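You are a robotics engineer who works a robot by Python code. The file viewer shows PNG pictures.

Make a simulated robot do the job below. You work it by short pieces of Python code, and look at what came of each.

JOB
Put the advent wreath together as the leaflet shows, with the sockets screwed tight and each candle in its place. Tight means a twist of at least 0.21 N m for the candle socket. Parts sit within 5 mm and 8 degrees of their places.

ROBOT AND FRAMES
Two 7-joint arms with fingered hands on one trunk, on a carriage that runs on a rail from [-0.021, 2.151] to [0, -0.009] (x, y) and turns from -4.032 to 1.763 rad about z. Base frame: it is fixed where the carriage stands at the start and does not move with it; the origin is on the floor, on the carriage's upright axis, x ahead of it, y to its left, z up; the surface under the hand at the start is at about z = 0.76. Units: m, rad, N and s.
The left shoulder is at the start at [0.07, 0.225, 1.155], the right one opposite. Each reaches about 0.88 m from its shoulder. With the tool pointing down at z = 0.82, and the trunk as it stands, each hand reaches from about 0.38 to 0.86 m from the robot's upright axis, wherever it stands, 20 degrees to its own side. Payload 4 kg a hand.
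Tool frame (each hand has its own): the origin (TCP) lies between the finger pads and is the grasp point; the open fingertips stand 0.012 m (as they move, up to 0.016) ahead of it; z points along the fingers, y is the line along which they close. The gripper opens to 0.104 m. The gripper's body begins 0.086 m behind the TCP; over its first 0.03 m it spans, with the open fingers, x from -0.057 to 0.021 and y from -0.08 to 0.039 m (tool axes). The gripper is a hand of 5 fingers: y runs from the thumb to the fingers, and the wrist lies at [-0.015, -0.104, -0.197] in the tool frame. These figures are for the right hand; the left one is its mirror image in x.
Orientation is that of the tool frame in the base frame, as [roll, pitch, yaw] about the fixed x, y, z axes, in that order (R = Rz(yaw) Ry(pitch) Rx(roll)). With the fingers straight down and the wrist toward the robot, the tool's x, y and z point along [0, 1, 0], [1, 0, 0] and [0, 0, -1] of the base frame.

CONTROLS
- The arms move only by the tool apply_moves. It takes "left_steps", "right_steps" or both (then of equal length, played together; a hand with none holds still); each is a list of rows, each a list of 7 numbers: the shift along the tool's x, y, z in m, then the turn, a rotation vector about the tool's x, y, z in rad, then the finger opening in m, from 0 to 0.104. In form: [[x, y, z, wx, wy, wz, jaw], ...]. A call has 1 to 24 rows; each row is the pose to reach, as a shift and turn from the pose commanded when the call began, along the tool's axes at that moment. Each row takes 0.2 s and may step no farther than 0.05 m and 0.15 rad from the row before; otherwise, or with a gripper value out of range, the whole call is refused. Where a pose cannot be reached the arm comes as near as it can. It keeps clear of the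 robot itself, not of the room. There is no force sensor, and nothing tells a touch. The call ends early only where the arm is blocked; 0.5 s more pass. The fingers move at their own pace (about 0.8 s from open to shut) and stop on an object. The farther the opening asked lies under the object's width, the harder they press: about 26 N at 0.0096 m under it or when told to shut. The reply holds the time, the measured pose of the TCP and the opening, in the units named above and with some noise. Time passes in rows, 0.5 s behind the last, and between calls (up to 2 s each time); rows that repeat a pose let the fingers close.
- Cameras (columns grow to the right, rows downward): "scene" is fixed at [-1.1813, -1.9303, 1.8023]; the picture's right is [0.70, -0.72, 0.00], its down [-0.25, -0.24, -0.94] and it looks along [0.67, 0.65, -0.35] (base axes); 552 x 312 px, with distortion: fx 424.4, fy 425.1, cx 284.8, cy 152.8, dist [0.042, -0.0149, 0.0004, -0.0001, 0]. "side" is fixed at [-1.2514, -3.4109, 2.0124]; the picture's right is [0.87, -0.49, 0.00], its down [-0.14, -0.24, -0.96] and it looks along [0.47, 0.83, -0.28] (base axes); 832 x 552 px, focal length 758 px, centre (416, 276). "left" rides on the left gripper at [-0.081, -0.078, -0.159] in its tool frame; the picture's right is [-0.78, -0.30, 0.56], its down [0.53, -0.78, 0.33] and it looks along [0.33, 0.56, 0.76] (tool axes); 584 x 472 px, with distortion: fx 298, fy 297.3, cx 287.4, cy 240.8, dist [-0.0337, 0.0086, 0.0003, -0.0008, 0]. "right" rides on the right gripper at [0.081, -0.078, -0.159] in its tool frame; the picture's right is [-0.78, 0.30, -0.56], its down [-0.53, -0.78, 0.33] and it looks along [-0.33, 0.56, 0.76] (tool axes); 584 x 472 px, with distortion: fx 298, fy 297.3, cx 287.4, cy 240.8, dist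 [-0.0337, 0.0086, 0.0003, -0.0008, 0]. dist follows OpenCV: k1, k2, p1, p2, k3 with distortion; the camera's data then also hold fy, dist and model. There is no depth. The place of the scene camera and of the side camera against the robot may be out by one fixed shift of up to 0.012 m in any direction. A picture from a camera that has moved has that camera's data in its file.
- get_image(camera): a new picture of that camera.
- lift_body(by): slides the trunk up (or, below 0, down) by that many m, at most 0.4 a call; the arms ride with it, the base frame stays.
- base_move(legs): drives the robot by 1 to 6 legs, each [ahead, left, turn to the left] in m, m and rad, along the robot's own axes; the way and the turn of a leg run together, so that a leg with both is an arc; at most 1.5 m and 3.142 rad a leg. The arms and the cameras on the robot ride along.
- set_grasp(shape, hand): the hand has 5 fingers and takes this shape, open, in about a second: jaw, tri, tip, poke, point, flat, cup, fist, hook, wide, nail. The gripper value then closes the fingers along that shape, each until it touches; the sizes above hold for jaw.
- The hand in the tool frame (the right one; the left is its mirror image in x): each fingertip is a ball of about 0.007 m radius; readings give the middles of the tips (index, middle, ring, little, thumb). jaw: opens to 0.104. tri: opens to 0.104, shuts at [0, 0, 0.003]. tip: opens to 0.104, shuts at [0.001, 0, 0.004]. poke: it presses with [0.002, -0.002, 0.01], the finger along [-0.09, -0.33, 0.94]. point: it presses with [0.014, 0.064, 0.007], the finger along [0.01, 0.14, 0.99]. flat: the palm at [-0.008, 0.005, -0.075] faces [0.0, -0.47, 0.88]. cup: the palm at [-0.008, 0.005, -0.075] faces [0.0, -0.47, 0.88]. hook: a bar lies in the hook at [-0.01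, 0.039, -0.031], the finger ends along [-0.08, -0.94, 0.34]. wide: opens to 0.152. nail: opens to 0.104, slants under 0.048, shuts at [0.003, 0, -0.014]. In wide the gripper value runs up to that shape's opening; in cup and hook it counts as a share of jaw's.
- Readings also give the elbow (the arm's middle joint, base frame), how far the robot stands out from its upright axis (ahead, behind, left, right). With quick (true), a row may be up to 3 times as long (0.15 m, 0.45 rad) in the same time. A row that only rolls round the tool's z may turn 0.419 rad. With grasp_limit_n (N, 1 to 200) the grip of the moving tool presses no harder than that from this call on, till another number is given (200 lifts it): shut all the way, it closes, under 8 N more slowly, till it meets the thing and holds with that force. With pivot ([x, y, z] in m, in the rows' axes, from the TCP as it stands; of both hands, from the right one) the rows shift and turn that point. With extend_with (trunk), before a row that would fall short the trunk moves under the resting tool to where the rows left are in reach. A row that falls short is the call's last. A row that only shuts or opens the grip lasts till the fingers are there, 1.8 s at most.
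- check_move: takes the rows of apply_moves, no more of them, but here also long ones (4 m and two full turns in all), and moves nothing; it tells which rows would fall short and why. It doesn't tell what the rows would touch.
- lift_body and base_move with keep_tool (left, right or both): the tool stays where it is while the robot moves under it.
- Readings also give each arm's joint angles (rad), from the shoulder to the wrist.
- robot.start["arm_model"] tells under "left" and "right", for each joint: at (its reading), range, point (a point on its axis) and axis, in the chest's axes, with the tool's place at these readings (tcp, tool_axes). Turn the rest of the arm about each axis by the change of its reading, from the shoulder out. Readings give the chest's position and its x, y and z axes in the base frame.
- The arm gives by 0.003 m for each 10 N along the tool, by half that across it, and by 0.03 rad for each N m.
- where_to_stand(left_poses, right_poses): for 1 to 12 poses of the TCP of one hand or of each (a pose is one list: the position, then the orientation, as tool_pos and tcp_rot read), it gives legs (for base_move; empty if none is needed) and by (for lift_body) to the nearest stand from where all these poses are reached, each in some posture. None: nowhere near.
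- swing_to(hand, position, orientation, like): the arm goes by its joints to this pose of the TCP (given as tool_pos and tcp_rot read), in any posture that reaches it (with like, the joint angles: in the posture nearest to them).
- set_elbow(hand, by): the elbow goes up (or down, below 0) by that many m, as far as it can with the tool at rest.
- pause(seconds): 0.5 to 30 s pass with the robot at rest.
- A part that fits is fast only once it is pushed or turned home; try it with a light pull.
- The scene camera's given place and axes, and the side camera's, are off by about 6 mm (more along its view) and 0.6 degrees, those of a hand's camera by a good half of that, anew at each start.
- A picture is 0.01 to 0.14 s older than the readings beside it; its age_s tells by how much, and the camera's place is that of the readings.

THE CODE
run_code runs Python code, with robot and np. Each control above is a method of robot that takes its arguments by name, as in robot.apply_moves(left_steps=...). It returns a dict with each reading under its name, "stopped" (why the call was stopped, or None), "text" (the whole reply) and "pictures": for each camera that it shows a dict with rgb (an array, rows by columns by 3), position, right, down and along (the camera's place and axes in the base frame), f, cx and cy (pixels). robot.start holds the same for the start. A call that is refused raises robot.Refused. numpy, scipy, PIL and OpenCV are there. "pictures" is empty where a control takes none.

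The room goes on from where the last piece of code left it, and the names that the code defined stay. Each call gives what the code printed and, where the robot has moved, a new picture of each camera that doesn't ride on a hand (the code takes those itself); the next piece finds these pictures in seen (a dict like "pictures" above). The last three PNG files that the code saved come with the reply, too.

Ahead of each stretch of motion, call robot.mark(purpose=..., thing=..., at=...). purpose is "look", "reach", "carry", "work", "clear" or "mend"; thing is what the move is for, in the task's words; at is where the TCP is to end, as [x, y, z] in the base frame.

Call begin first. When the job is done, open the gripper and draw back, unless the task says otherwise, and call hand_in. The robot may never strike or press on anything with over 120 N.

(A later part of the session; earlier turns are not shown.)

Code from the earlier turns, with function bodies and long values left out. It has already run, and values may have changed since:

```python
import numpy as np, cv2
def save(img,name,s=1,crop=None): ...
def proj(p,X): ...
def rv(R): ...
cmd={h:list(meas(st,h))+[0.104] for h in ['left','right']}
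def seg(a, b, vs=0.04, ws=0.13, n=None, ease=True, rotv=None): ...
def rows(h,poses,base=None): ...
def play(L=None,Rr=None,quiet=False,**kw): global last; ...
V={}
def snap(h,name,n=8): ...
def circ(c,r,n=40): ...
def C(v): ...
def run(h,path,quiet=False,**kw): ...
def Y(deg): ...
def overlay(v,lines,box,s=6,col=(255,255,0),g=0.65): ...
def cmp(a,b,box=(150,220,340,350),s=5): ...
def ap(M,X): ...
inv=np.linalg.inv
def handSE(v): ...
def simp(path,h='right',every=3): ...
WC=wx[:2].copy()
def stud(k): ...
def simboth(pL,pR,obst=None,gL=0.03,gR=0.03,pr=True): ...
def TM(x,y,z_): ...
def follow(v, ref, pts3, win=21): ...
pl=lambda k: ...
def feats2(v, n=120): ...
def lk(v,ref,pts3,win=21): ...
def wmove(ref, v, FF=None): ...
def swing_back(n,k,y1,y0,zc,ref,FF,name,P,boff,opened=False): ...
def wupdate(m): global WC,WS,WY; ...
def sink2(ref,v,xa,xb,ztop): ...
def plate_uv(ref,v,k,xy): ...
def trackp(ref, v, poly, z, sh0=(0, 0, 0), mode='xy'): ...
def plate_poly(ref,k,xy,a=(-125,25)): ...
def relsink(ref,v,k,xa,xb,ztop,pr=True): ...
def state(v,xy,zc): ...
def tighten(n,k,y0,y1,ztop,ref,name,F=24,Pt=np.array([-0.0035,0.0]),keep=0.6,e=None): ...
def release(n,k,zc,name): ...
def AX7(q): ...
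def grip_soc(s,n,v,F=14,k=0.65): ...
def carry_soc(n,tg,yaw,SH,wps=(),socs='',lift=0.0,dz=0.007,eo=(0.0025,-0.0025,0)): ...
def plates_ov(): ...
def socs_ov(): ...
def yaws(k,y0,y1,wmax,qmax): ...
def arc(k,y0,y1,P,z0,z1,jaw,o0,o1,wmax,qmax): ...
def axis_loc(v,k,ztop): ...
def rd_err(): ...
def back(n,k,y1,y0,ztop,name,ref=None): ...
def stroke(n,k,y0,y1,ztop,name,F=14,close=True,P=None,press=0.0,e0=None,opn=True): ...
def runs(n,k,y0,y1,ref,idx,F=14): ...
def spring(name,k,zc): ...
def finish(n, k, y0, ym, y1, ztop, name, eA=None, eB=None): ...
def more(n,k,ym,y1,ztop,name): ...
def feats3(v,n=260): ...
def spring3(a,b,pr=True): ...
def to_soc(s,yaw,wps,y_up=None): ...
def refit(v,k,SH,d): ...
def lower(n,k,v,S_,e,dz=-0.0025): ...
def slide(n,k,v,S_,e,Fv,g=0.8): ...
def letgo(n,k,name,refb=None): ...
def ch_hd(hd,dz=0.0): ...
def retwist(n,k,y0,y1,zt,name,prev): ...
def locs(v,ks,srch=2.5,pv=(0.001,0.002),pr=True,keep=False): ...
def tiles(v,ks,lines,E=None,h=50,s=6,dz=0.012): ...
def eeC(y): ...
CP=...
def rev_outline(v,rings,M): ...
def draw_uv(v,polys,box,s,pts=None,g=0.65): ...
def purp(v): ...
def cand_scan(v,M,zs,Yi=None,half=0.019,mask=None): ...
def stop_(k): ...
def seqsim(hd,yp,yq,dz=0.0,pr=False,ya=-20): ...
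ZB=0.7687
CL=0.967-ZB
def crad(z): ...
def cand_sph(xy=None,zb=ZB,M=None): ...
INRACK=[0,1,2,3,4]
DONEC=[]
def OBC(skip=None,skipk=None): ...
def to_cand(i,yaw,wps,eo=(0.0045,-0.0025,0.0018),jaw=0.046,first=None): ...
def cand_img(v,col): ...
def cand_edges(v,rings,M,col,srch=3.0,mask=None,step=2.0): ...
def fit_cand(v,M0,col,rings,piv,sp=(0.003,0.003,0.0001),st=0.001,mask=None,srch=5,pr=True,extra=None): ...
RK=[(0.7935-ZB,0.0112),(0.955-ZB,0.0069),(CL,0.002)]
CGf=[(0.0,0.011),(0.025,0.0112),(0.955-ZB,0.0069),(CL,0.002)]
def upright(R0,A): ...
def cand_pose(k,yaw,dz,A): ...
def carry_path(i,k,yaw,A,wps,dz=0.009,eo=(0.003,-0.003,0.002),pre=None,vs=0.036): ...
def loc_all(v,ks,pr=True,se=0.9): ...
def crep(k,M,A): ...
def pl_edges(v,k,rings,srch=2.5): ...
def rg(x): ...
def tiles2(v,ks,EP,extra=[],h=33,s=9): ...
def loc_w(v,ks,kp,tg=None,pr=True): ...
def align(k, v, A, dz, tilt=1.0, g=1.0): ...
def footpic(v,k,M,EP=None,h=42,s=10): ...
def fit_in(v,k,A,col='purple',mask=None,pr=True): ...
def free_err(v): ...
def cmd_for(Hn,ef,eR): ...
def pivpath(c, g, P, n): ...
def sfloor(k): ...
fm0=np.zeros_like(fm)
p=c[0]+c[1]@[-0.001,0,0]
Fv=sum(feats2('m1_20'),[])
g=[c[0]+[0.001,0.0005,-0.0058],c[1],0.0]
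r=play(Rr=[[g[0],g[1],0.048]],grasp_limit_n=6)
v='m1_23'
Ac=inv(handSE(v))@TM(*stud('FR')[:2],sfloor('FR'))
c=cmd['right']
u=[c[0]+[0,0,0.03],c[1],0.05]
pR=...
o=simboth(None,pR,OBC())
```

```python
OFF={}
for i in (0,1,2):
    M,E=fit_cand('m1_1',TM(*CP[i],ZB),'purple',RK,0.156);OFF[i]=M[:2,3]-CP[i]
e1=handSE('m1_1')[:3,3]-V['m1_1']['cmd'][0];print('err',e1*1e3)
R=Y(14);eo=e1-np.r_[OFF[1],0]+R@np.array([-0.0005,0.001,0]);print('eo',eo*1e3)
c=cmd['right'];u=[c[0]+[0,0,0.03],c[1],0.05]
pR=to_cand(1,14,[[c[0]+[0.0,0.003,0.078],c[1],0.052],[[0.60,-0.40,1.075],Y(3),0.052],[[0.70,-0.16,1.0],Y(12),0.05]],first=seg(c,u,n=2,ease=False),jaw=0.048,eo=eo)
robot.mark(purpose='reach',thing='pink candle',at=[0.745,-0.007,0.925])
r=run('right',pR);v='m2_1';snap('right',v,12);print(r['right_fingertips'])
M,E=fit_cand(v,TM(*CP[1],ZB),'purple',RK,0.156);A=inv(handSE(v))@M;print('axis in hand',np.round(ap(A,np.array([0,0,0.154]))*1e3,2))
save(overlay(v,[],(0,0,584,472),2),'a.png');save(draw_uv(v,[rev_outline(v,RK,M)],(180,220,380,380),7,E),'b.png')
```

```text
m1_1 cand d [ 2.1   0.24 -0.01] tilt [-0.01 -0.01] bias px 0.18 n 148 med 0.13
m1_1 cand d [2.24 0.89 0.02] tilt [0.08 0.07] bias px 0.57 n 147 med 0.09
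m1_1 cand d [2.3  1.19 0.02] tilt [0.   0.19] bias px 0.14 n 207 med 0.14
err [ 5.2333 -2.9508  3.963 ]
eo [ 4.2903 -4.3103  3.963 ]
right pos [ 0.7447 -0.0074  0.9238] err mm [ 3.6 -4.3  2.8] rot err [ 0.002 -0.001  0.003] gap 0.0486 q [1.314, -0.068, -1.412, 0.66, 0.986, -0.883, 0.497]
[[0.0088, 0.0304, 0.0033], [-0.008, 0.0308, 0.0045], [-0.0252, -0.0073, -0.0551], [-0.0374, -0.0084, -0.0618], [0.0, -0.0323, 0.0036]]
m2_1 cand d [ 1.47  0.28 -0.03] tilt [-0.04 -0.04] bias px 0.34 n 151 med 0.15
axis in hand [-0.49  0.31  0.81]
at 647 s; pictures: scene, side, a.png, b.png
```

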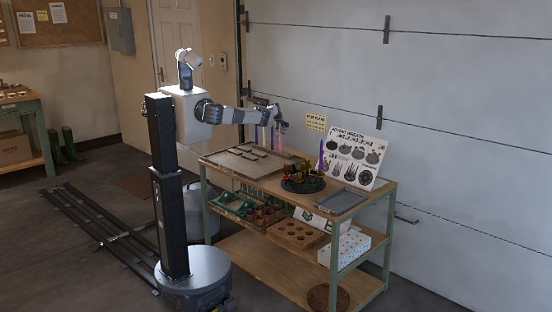

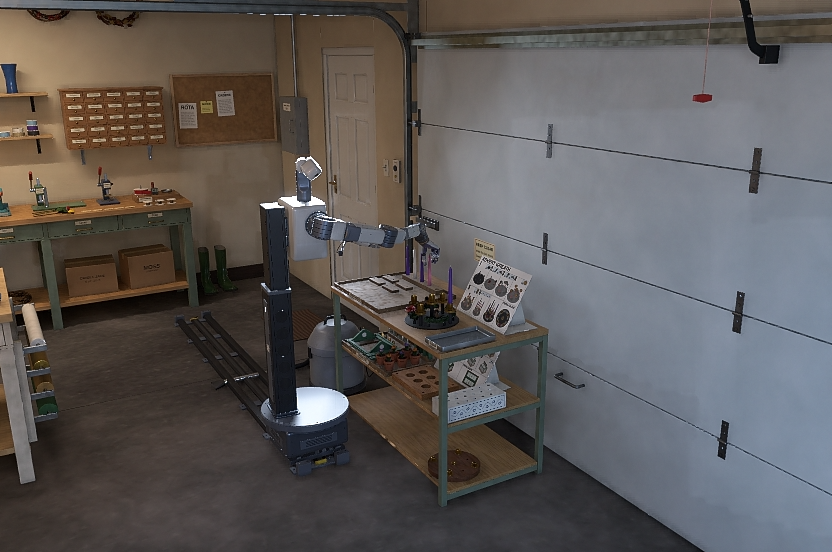

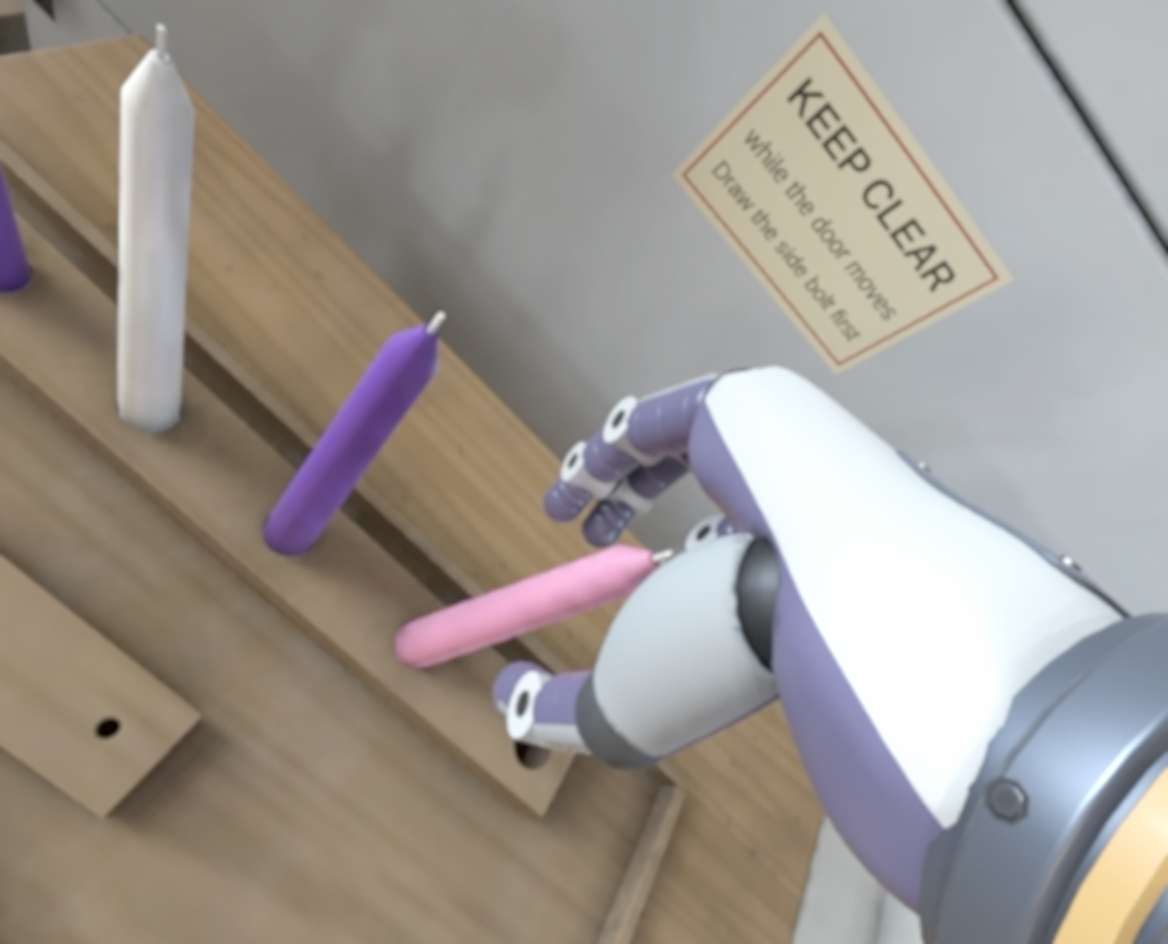

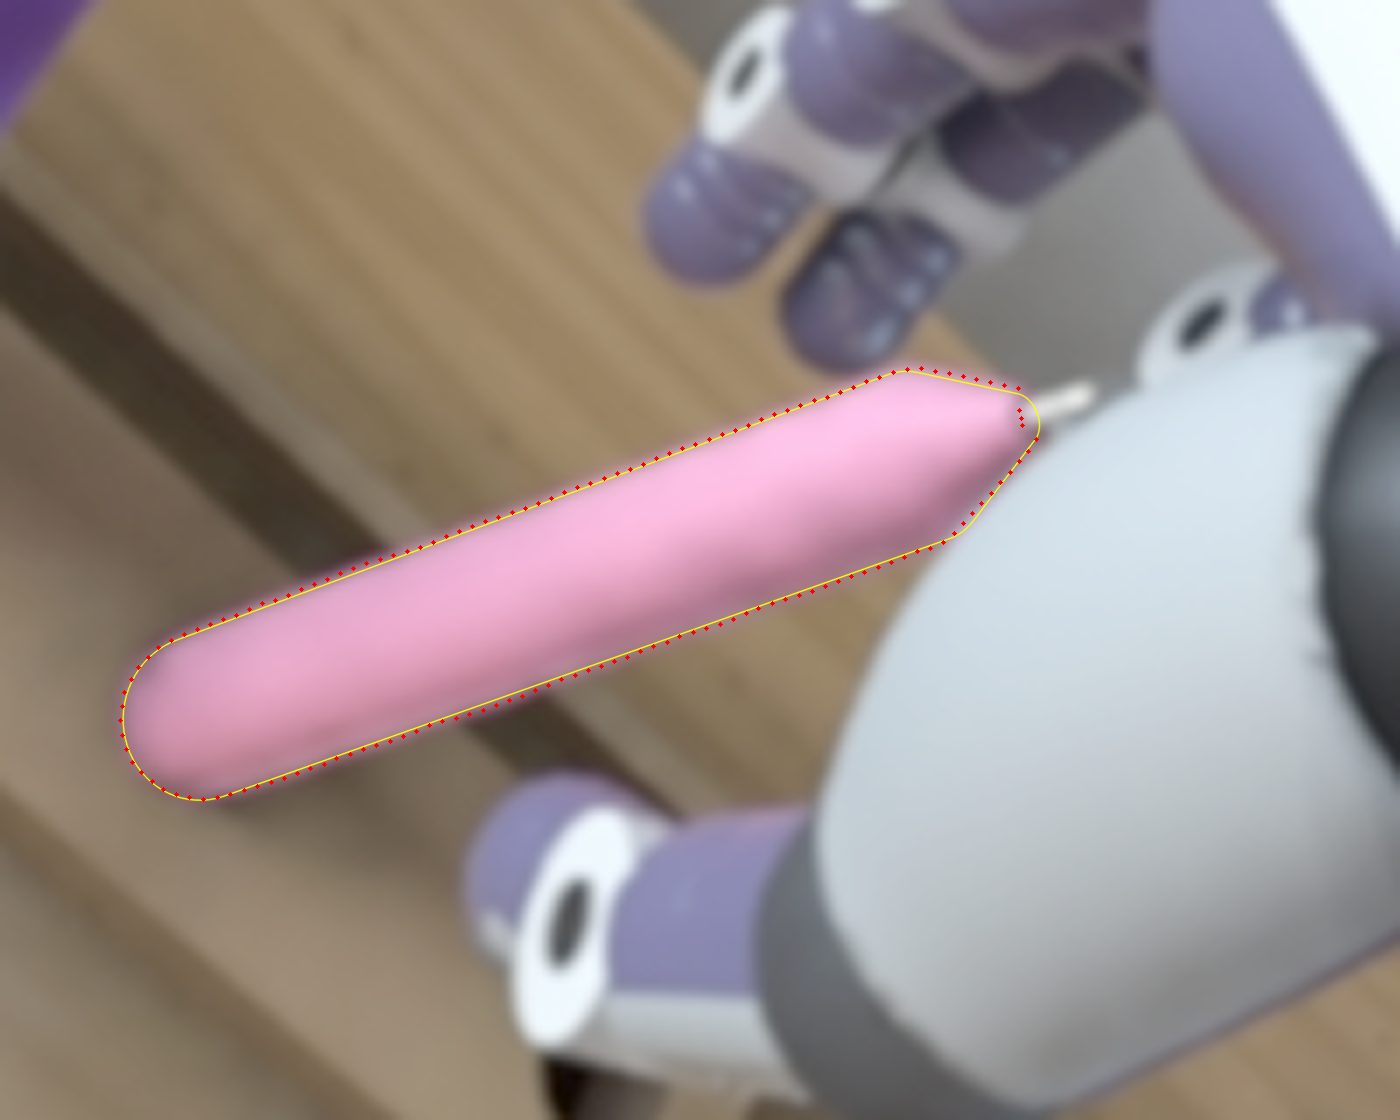

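```python
c=cmd['right']
r=play(Rr=[[c[0],c[1],0.0]],grasp_limit_n=6);print(r['right_fingertips']);v='m2_2';snap('right',v,12)
fm3=np.zeros((472,584),np.uint8);cv2.circle(fm3,(272,281),17,1,-1);cv2.circle(fm3,(290,278),10,1,-1);cv2.circle(fm3,(270,316),19,1,-1);cv2.circle(fm3,(292,303),12,1,-1);fm3[312:,262:]=1
th=np.zeros((472,584),np.uint8);cv2.fillPoly(th,[np.array([[296,335],[299,312],[312,291],[328,277],[345,266],[380,260],[380,380],[296,380]])],1);fm3|=th
M2,E=fit_cand(v,handSE(v)@A,'purple',RK,0.0,sp=(0.001,0.001,0.0001),st=0.01,mask=fm3,srch=4);A2=inv(handSE(v))@M2;print('axis in hand',np.round(ap(A2,np.array([0,0,0.154]))*1e3,2),np.degrees(A2[:2,2]))
save(np.hstack([overlay(v,[],(180,240,350,360),5),draw_uv(v,[rev_outline(v,RK,M2)],(180,240,350,360),5,E)]),'b.png')
```

```text
right pos [ 0.7448 -0.0076  0.9239] err mm [ 3.7 -4.5  2.9] rot err [ 0.002 -0.001  0.003] gap 0.0088 q [1.314, -0.066, -1.412, 0.663, 0.984, -0.883, 0.497]
[[0.0097, 0.01, 0.0035], [-0.0089, 0.0097, 0.004], [-0.0243, -0.0075, -0.0604], [-0.0358, -0.0084, -0.0654], [0.0006, -0.013, 0.003]]
m2_2 cand d [0.52 0.96 0.  ] tilt [ 0.4  -0.04] bias px 0.39 n 84 med 0.1
axis in hand [-0.7   0.69  0.81] [-0.2339 -0.0656]
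at 650 s; pictures: scene, side, b.png
```

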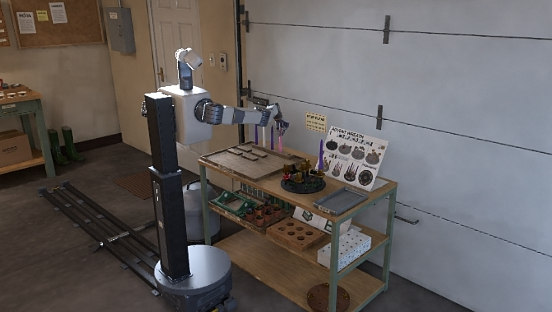

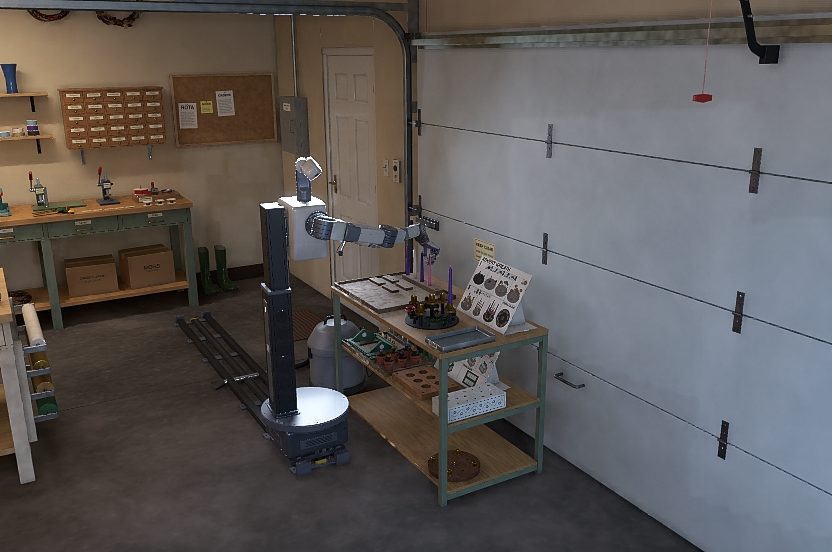

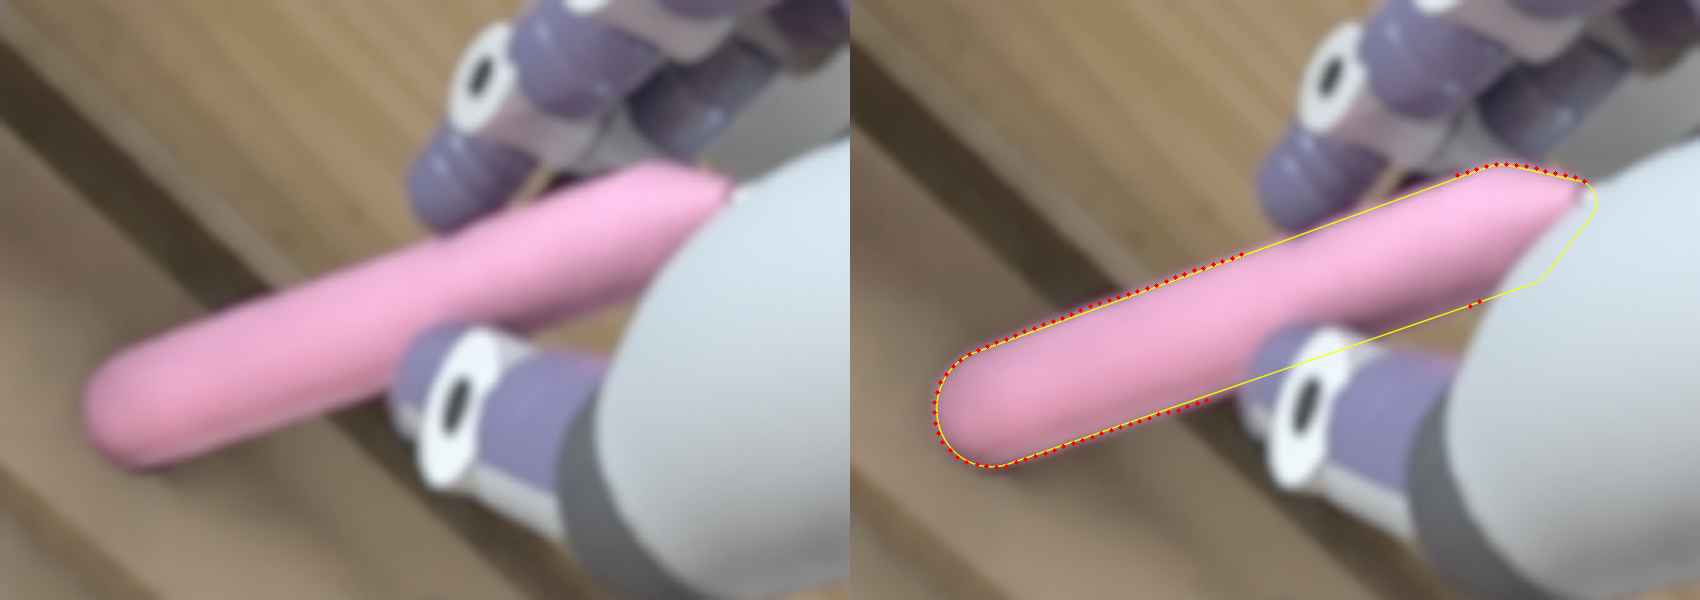

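```python
c=cmd['right'];up=[c[0]+[0.0008,0,0.03],c[1],0.0];pre=[[c[0]+[0.0002,0,0.004],c[1],0.0],[c[0]+[0.0005,0,0.014],c[1],0.0],up]
pR,o,cl=carry_path(1,'NR',0,A2,[[up[0]+[-0.006,-0.008,0.03],c[1],0.0],[[0.66,-0.14,1.035],Y(12),0.0],[[0.54,-0.30,1.068],Y(6),0.0],[[0.445,-0.43,1.068],Y(1),0.0]],pre=pre,dz=0.008,eo=(0.003,-0.003,0.002));_=simp(pR,every=5)
assert o[:,2].min()>0.02 and cl[4:-3].min()>0.008 and o[:,6].min()>0.2
robot.mark(purpose='carry',thing='pink candle to the near-right socket',at=[0.425,-0.469,1.003])
r=run('right',pR);v='m2_3';snap('right',v,14);print(r['right_fingertips']);INRACK.remove(1)
save(overlay(v,plates_ov()+socs_ov()+[circ([*WC,0.766],0.1327,80)],(0,0,584,472),2),'a.png')
save(cmp('m2_2',v,(150,240,350,370),4),'c.png')
```

```text
rows 24 arm-arm 0.229 (row 0) obst L 0.128 R 0.048 (row 0) ik err [0.0001 0.0002] marg [0.48 0.34] 
 qL [-0.22  1.2  -0.17  2.03 -0.18 -0.34 -0.04] qR [ 1.27  1.66 -1.32  2.09  1.31 -0.92  0.44] elbows [0.11 0.53 1.11] [ 0.01 -0.57  1.25]
candle clr [0.057 0.057 0.057 0.061 0.079 0.11  0.121 0.108 0.101 0.099 0.101 0.11  0.088 0.072 0.065 0.061 0.051 0.039 0.044 0.043 0.021 0.01  0.007 0.004]
0 [ 1.32 -0.06 -1.42  0.7   0.97 -0.9   0.53] [ 0.38 -0.22  1.16] 0.0002 m 0.34
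5 [ 1.4   0.19 -1.39  1.1   0.98 -1.08  0.65] [ 0.38 -0.31  1.18] 0.0001 m 0.59
10 [ 1.41  0.68 -1.34  1.67  1.03 -1.22  0.74] [ 0.3  -0.45  1.2 ] 0.0000 m 0.79
15 [ 1.38  1.17 -1.27  2.01  1.16 -1.21  0.69] [ 0.17 -0.55  1.22] 0.0000 m 0.50
20 [ 1.3   1.65 -1.29  2.1   1.33 -0.97  0.44] [ 0.01 -0.57  1.25] 0.0000 m 0.42
23 [ 1.27  1.66 -1.32  2.09  1.31 -0.92  0.44] [ 0.01 -0.57  1.25] 0.0000 m 0.42
right pos [ 0.4256 -0.4687  1.0324] err mm [ 4.5 -3.2  0.6] rot err [-0.004 -0.002  0.002] gap 0.0077 q [1.295, 1.644, -1.337, 2.072, 1.312, -0.925, 0.422]
[[0.0095, 0.0095, 0.0039], [-0.0089, 0.0097, 0.004], [-0.0252, -0.0041, -0.0653], [-0.037, -0.0058, -0.0697], [-0.0015, -0.0136, 0.0028]]
at 655 s; pictures: scene, side, a.png, c.png
```

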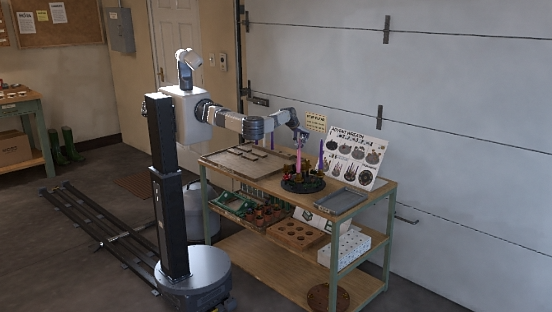

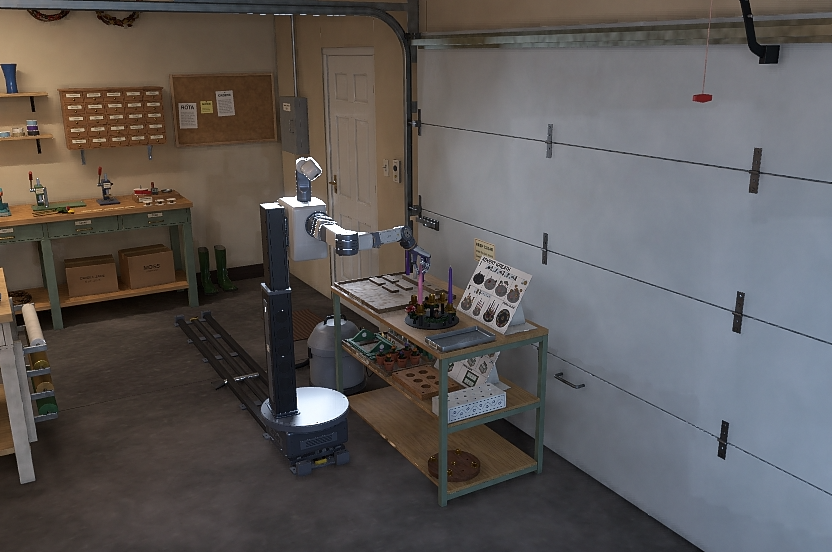

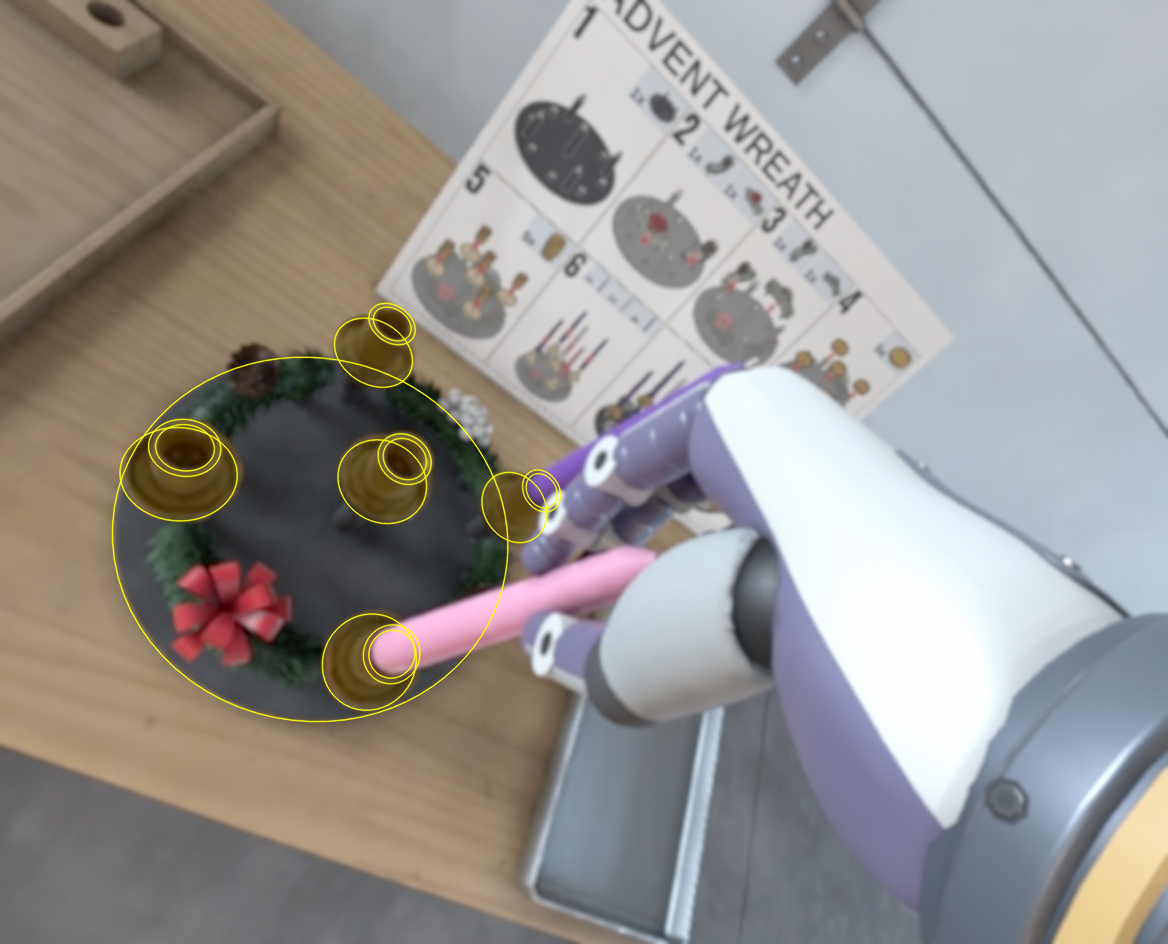

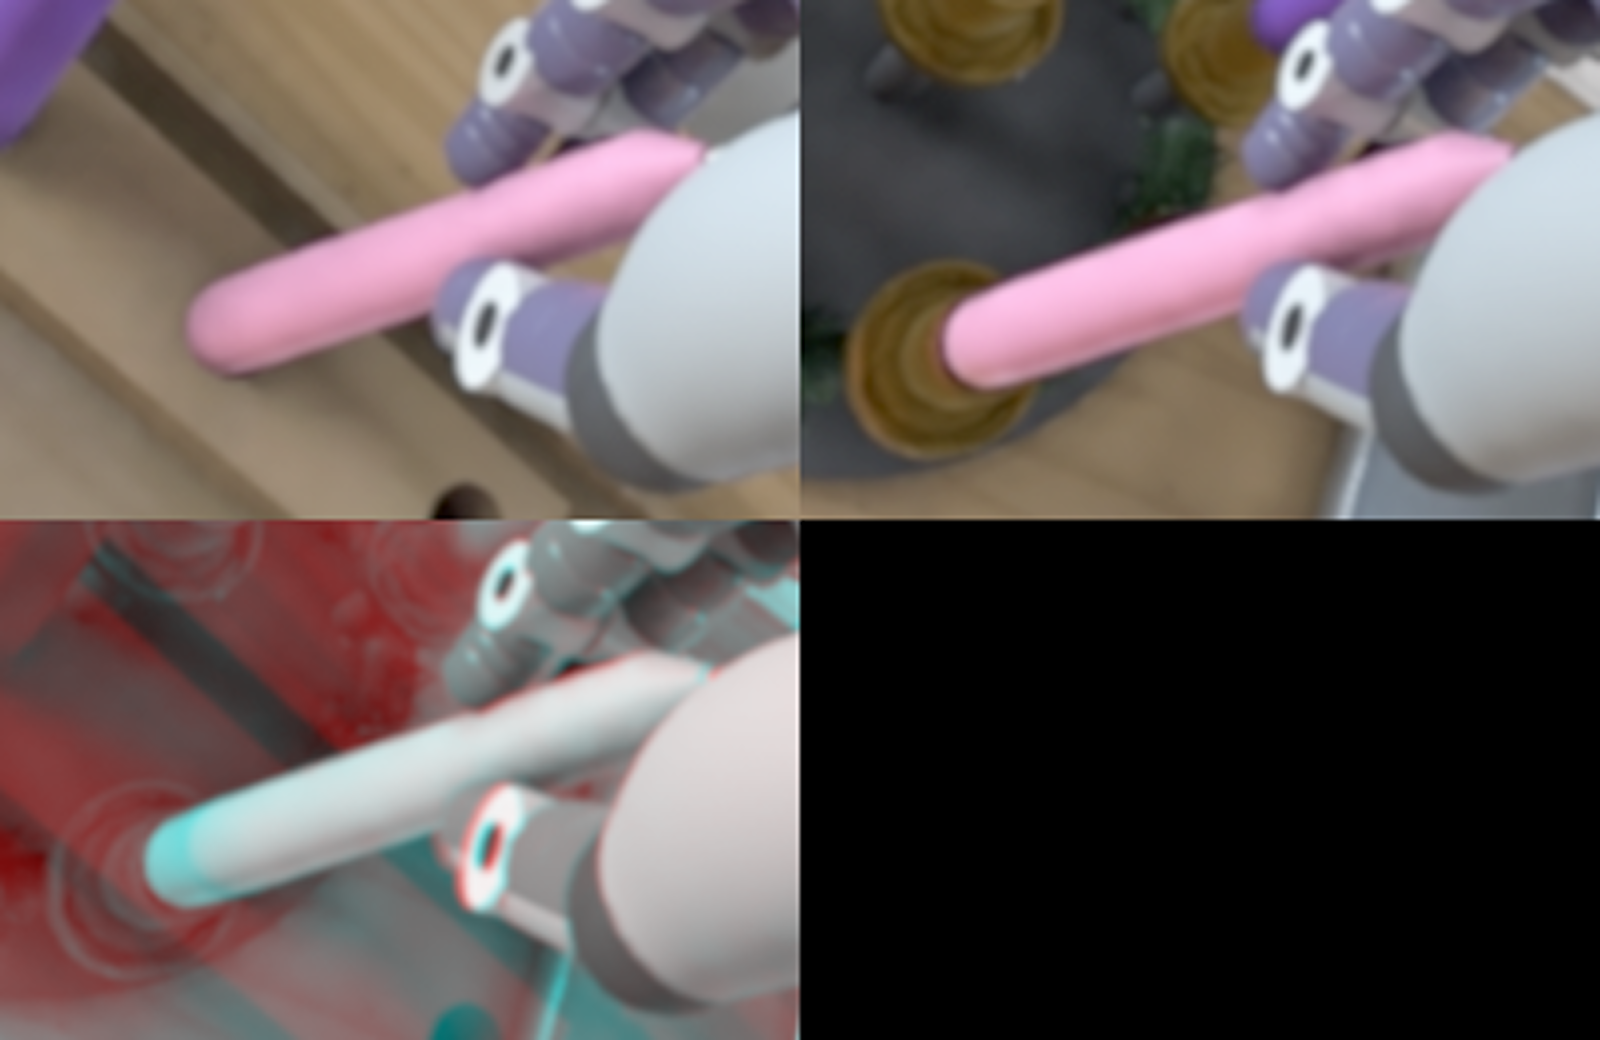

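```python
CGf=[(0.001,0.011),(0.025,0.0112),(0.955-ZB,0.0069),(CL,0.002)]
v='m2_3';E0,EP=loc_w(v,['FL','C','NL'],['FL','C','NL','NR'],'NR')
M3,E=fit_cand(v,handSE(v)@A2,'purple',CGf,0.154,sp=(0.0008,0.0008,0.0003),st=0.05,mask=fm3,srch=5);A3=inv(handSE(v))@M3;e=crep('NR',M3,A3);print('err',np.round(free_err(v)[0]*1e3,1))
save(tiles2(v,['NL','C','NR'],EP,h=36,s=8),'a.png');save(footpic(v,'NR',M3,EP),'b.png')
save(draw_uv(v,[rev_outline(v,CGf,M3)],(170,250,350,360),8,E),'c.png')
```

```text
m2_3 dv [-0.35  0.63 -0.4  -1.95 -2.16  0.22] {'FL': (25, 0.16), 'C': (24, 0.26), 'NL': (25, 0.18)} plates {'FL': (32, 0.47), 'C': (49, 0.39), 'NL': (63, 0.51), 'NR': (46, 0.36)}
m2_3 cand d [ 0.14 -0.81  0.05] tilt [1.07 1.05] bias px 0.69 n 95 med 0.09
grip pt [-1.57  0.66 -1.23] tilt in hand [-1.53  0.69] | world tilt [ 0.84 -1.07] foot from mouth [-1.22  2.    5.92]
err [ 4.1 -3.  -0.2]
at 655 s; pictures: a.png, b.png, c.png
```

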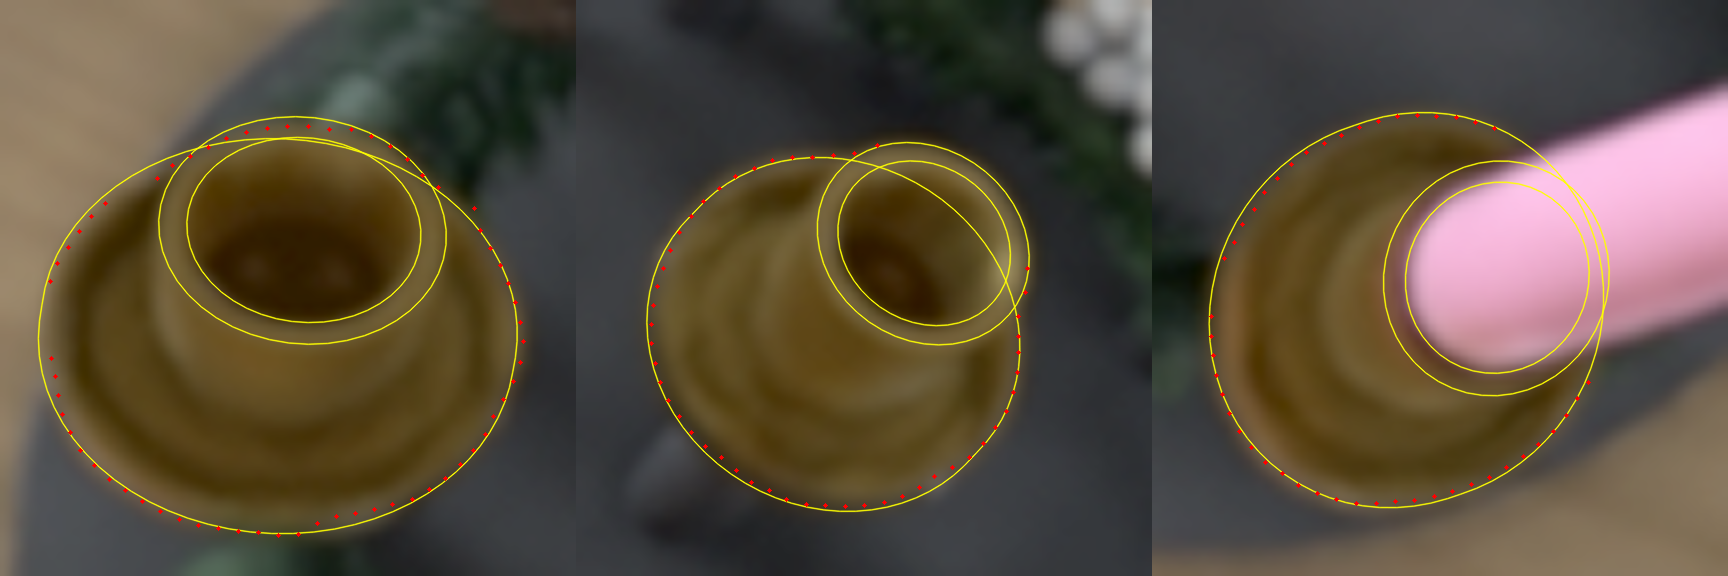

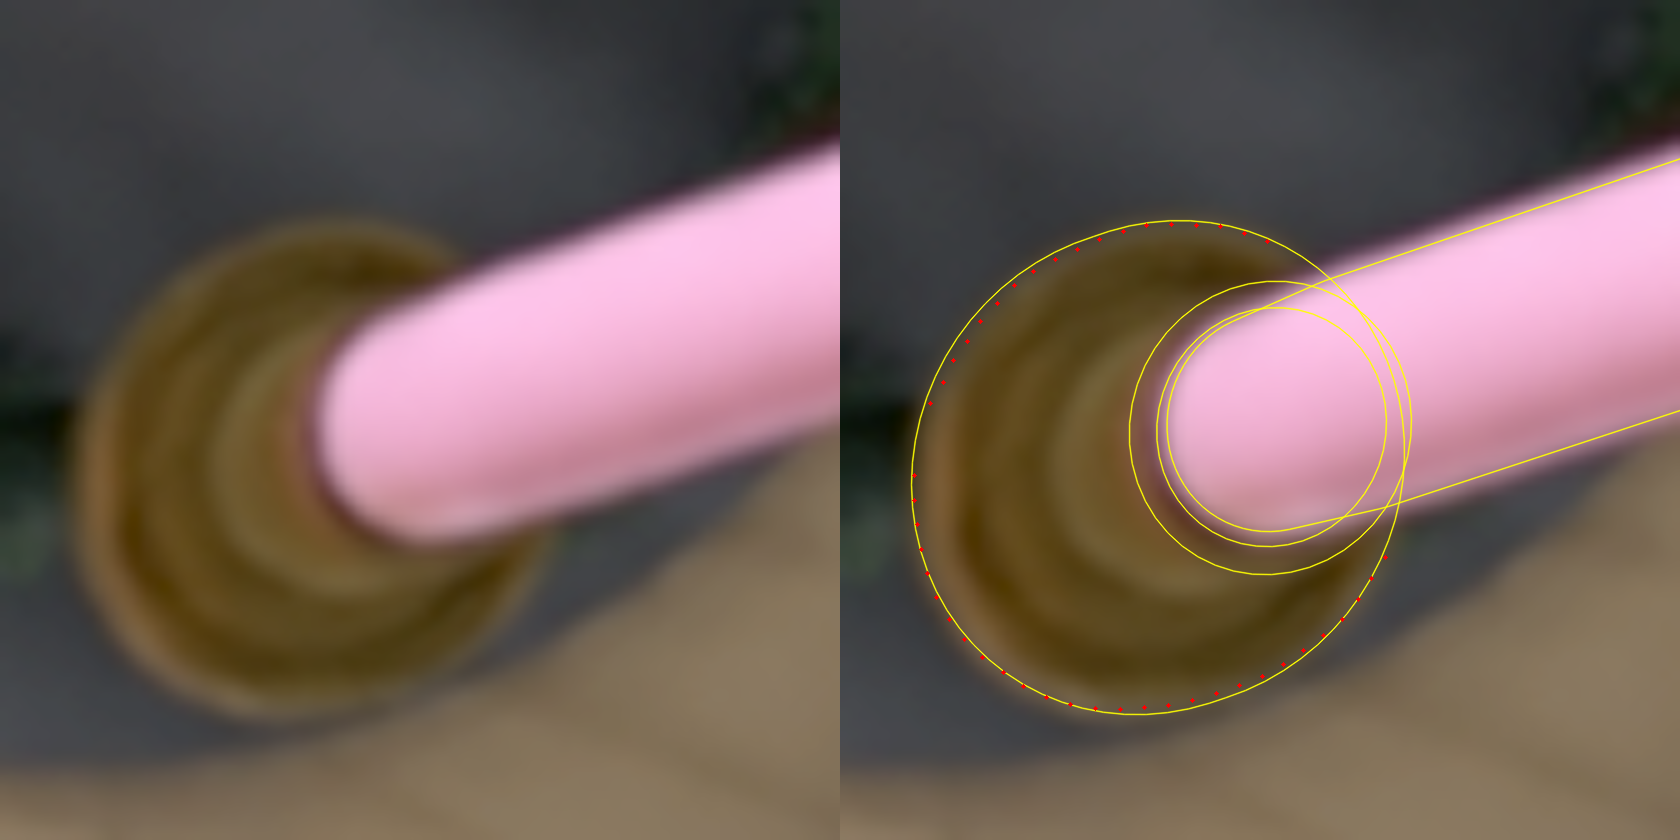

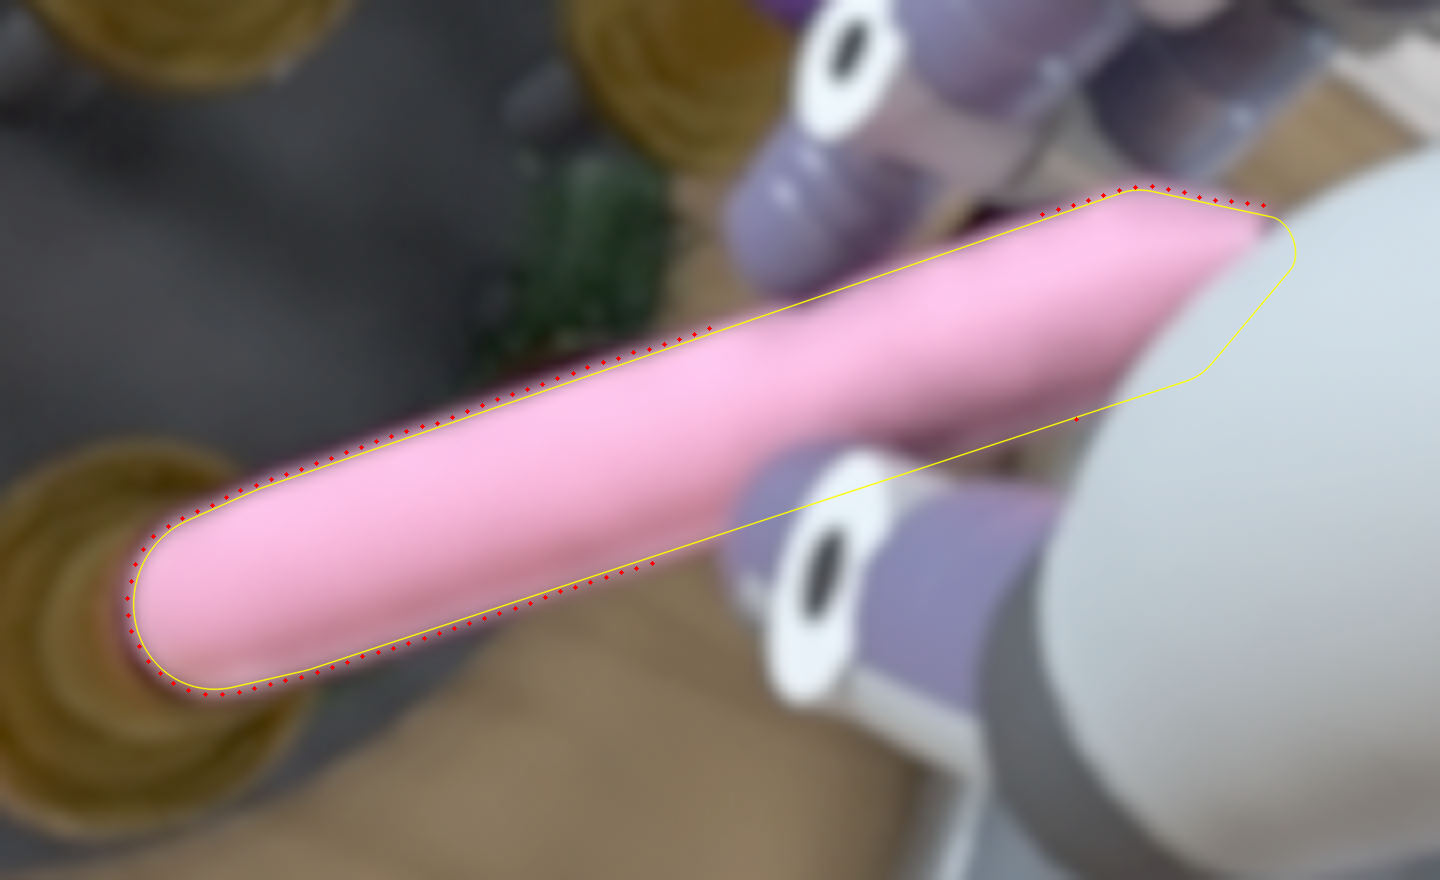

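```python
def enter(k,v,A,name,dz=-0.005,tilt=0.7):
    c=cmd['right'];g1=align(k,v,A,0.002,tilt=tilt);g2=[g1[0]+[0,0,dz-0.002],g1[1],0.0];Fv=sum(feats2(v),[])
    rows_=pivpath(c,g1,A[:3,3],2) if np.linalg.norm(rv(g1[1]@c[1].T))>1e-4 else seg(c,g1,n=2)
    r=play(Rr=rows_+seg(g1,g2,n=2,ease=False));snap('right',name,14);print(r['right_fingertips'])
    follow(name,v,Fv);print('err',np.round(free_err(name)[0]*1e3,1),'before',np.round(free_err(v)[0]*1e3,1));e=crep(k,handSE(name)@A,A)
    save(footpic(name,k,handSE(name)@A),'b.png');save(cmp(v,name,(150,240,350,370),4),'c.png');return e,Fv
e,Fv=enter('NR','m2_3',A3,'m2_4')
```

```text
right pos [ 0.4238 -0.4682  1.0212] err mm [ 3.  -2.7  0.3] rot err [ 0.002 -0.     0.003] gap 0.0065 q [1.274, 1.651, -1.354, 2.086, 1.271, -0.888, 0.445]
[[0.008, 0.0098, 0.0046], [-0.0089, 0.0097, 0.004], [-0.0252, -0.0041, -0.0653], [-0.037, -0.0058, -0.0697], [-0.0015, -0.0136, 0.0028]]
m2_4 n 108 d [ 1.62 -1.81  0.16 -1.77 -1.01 -2.47] med res 0.08
err [ 2.5 -2.5  2. ] before [ 4.1 -3.  -0.2]
grip pt [-1.57  0.66 -1.23] tilt in hand [-1.53  0.69] | world tilt [ 0.5  -0.55] foot from mouth [-2.32  1.17 -2.8 ]
at 656 s; pictures: scene, side, b.png, c.png
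```

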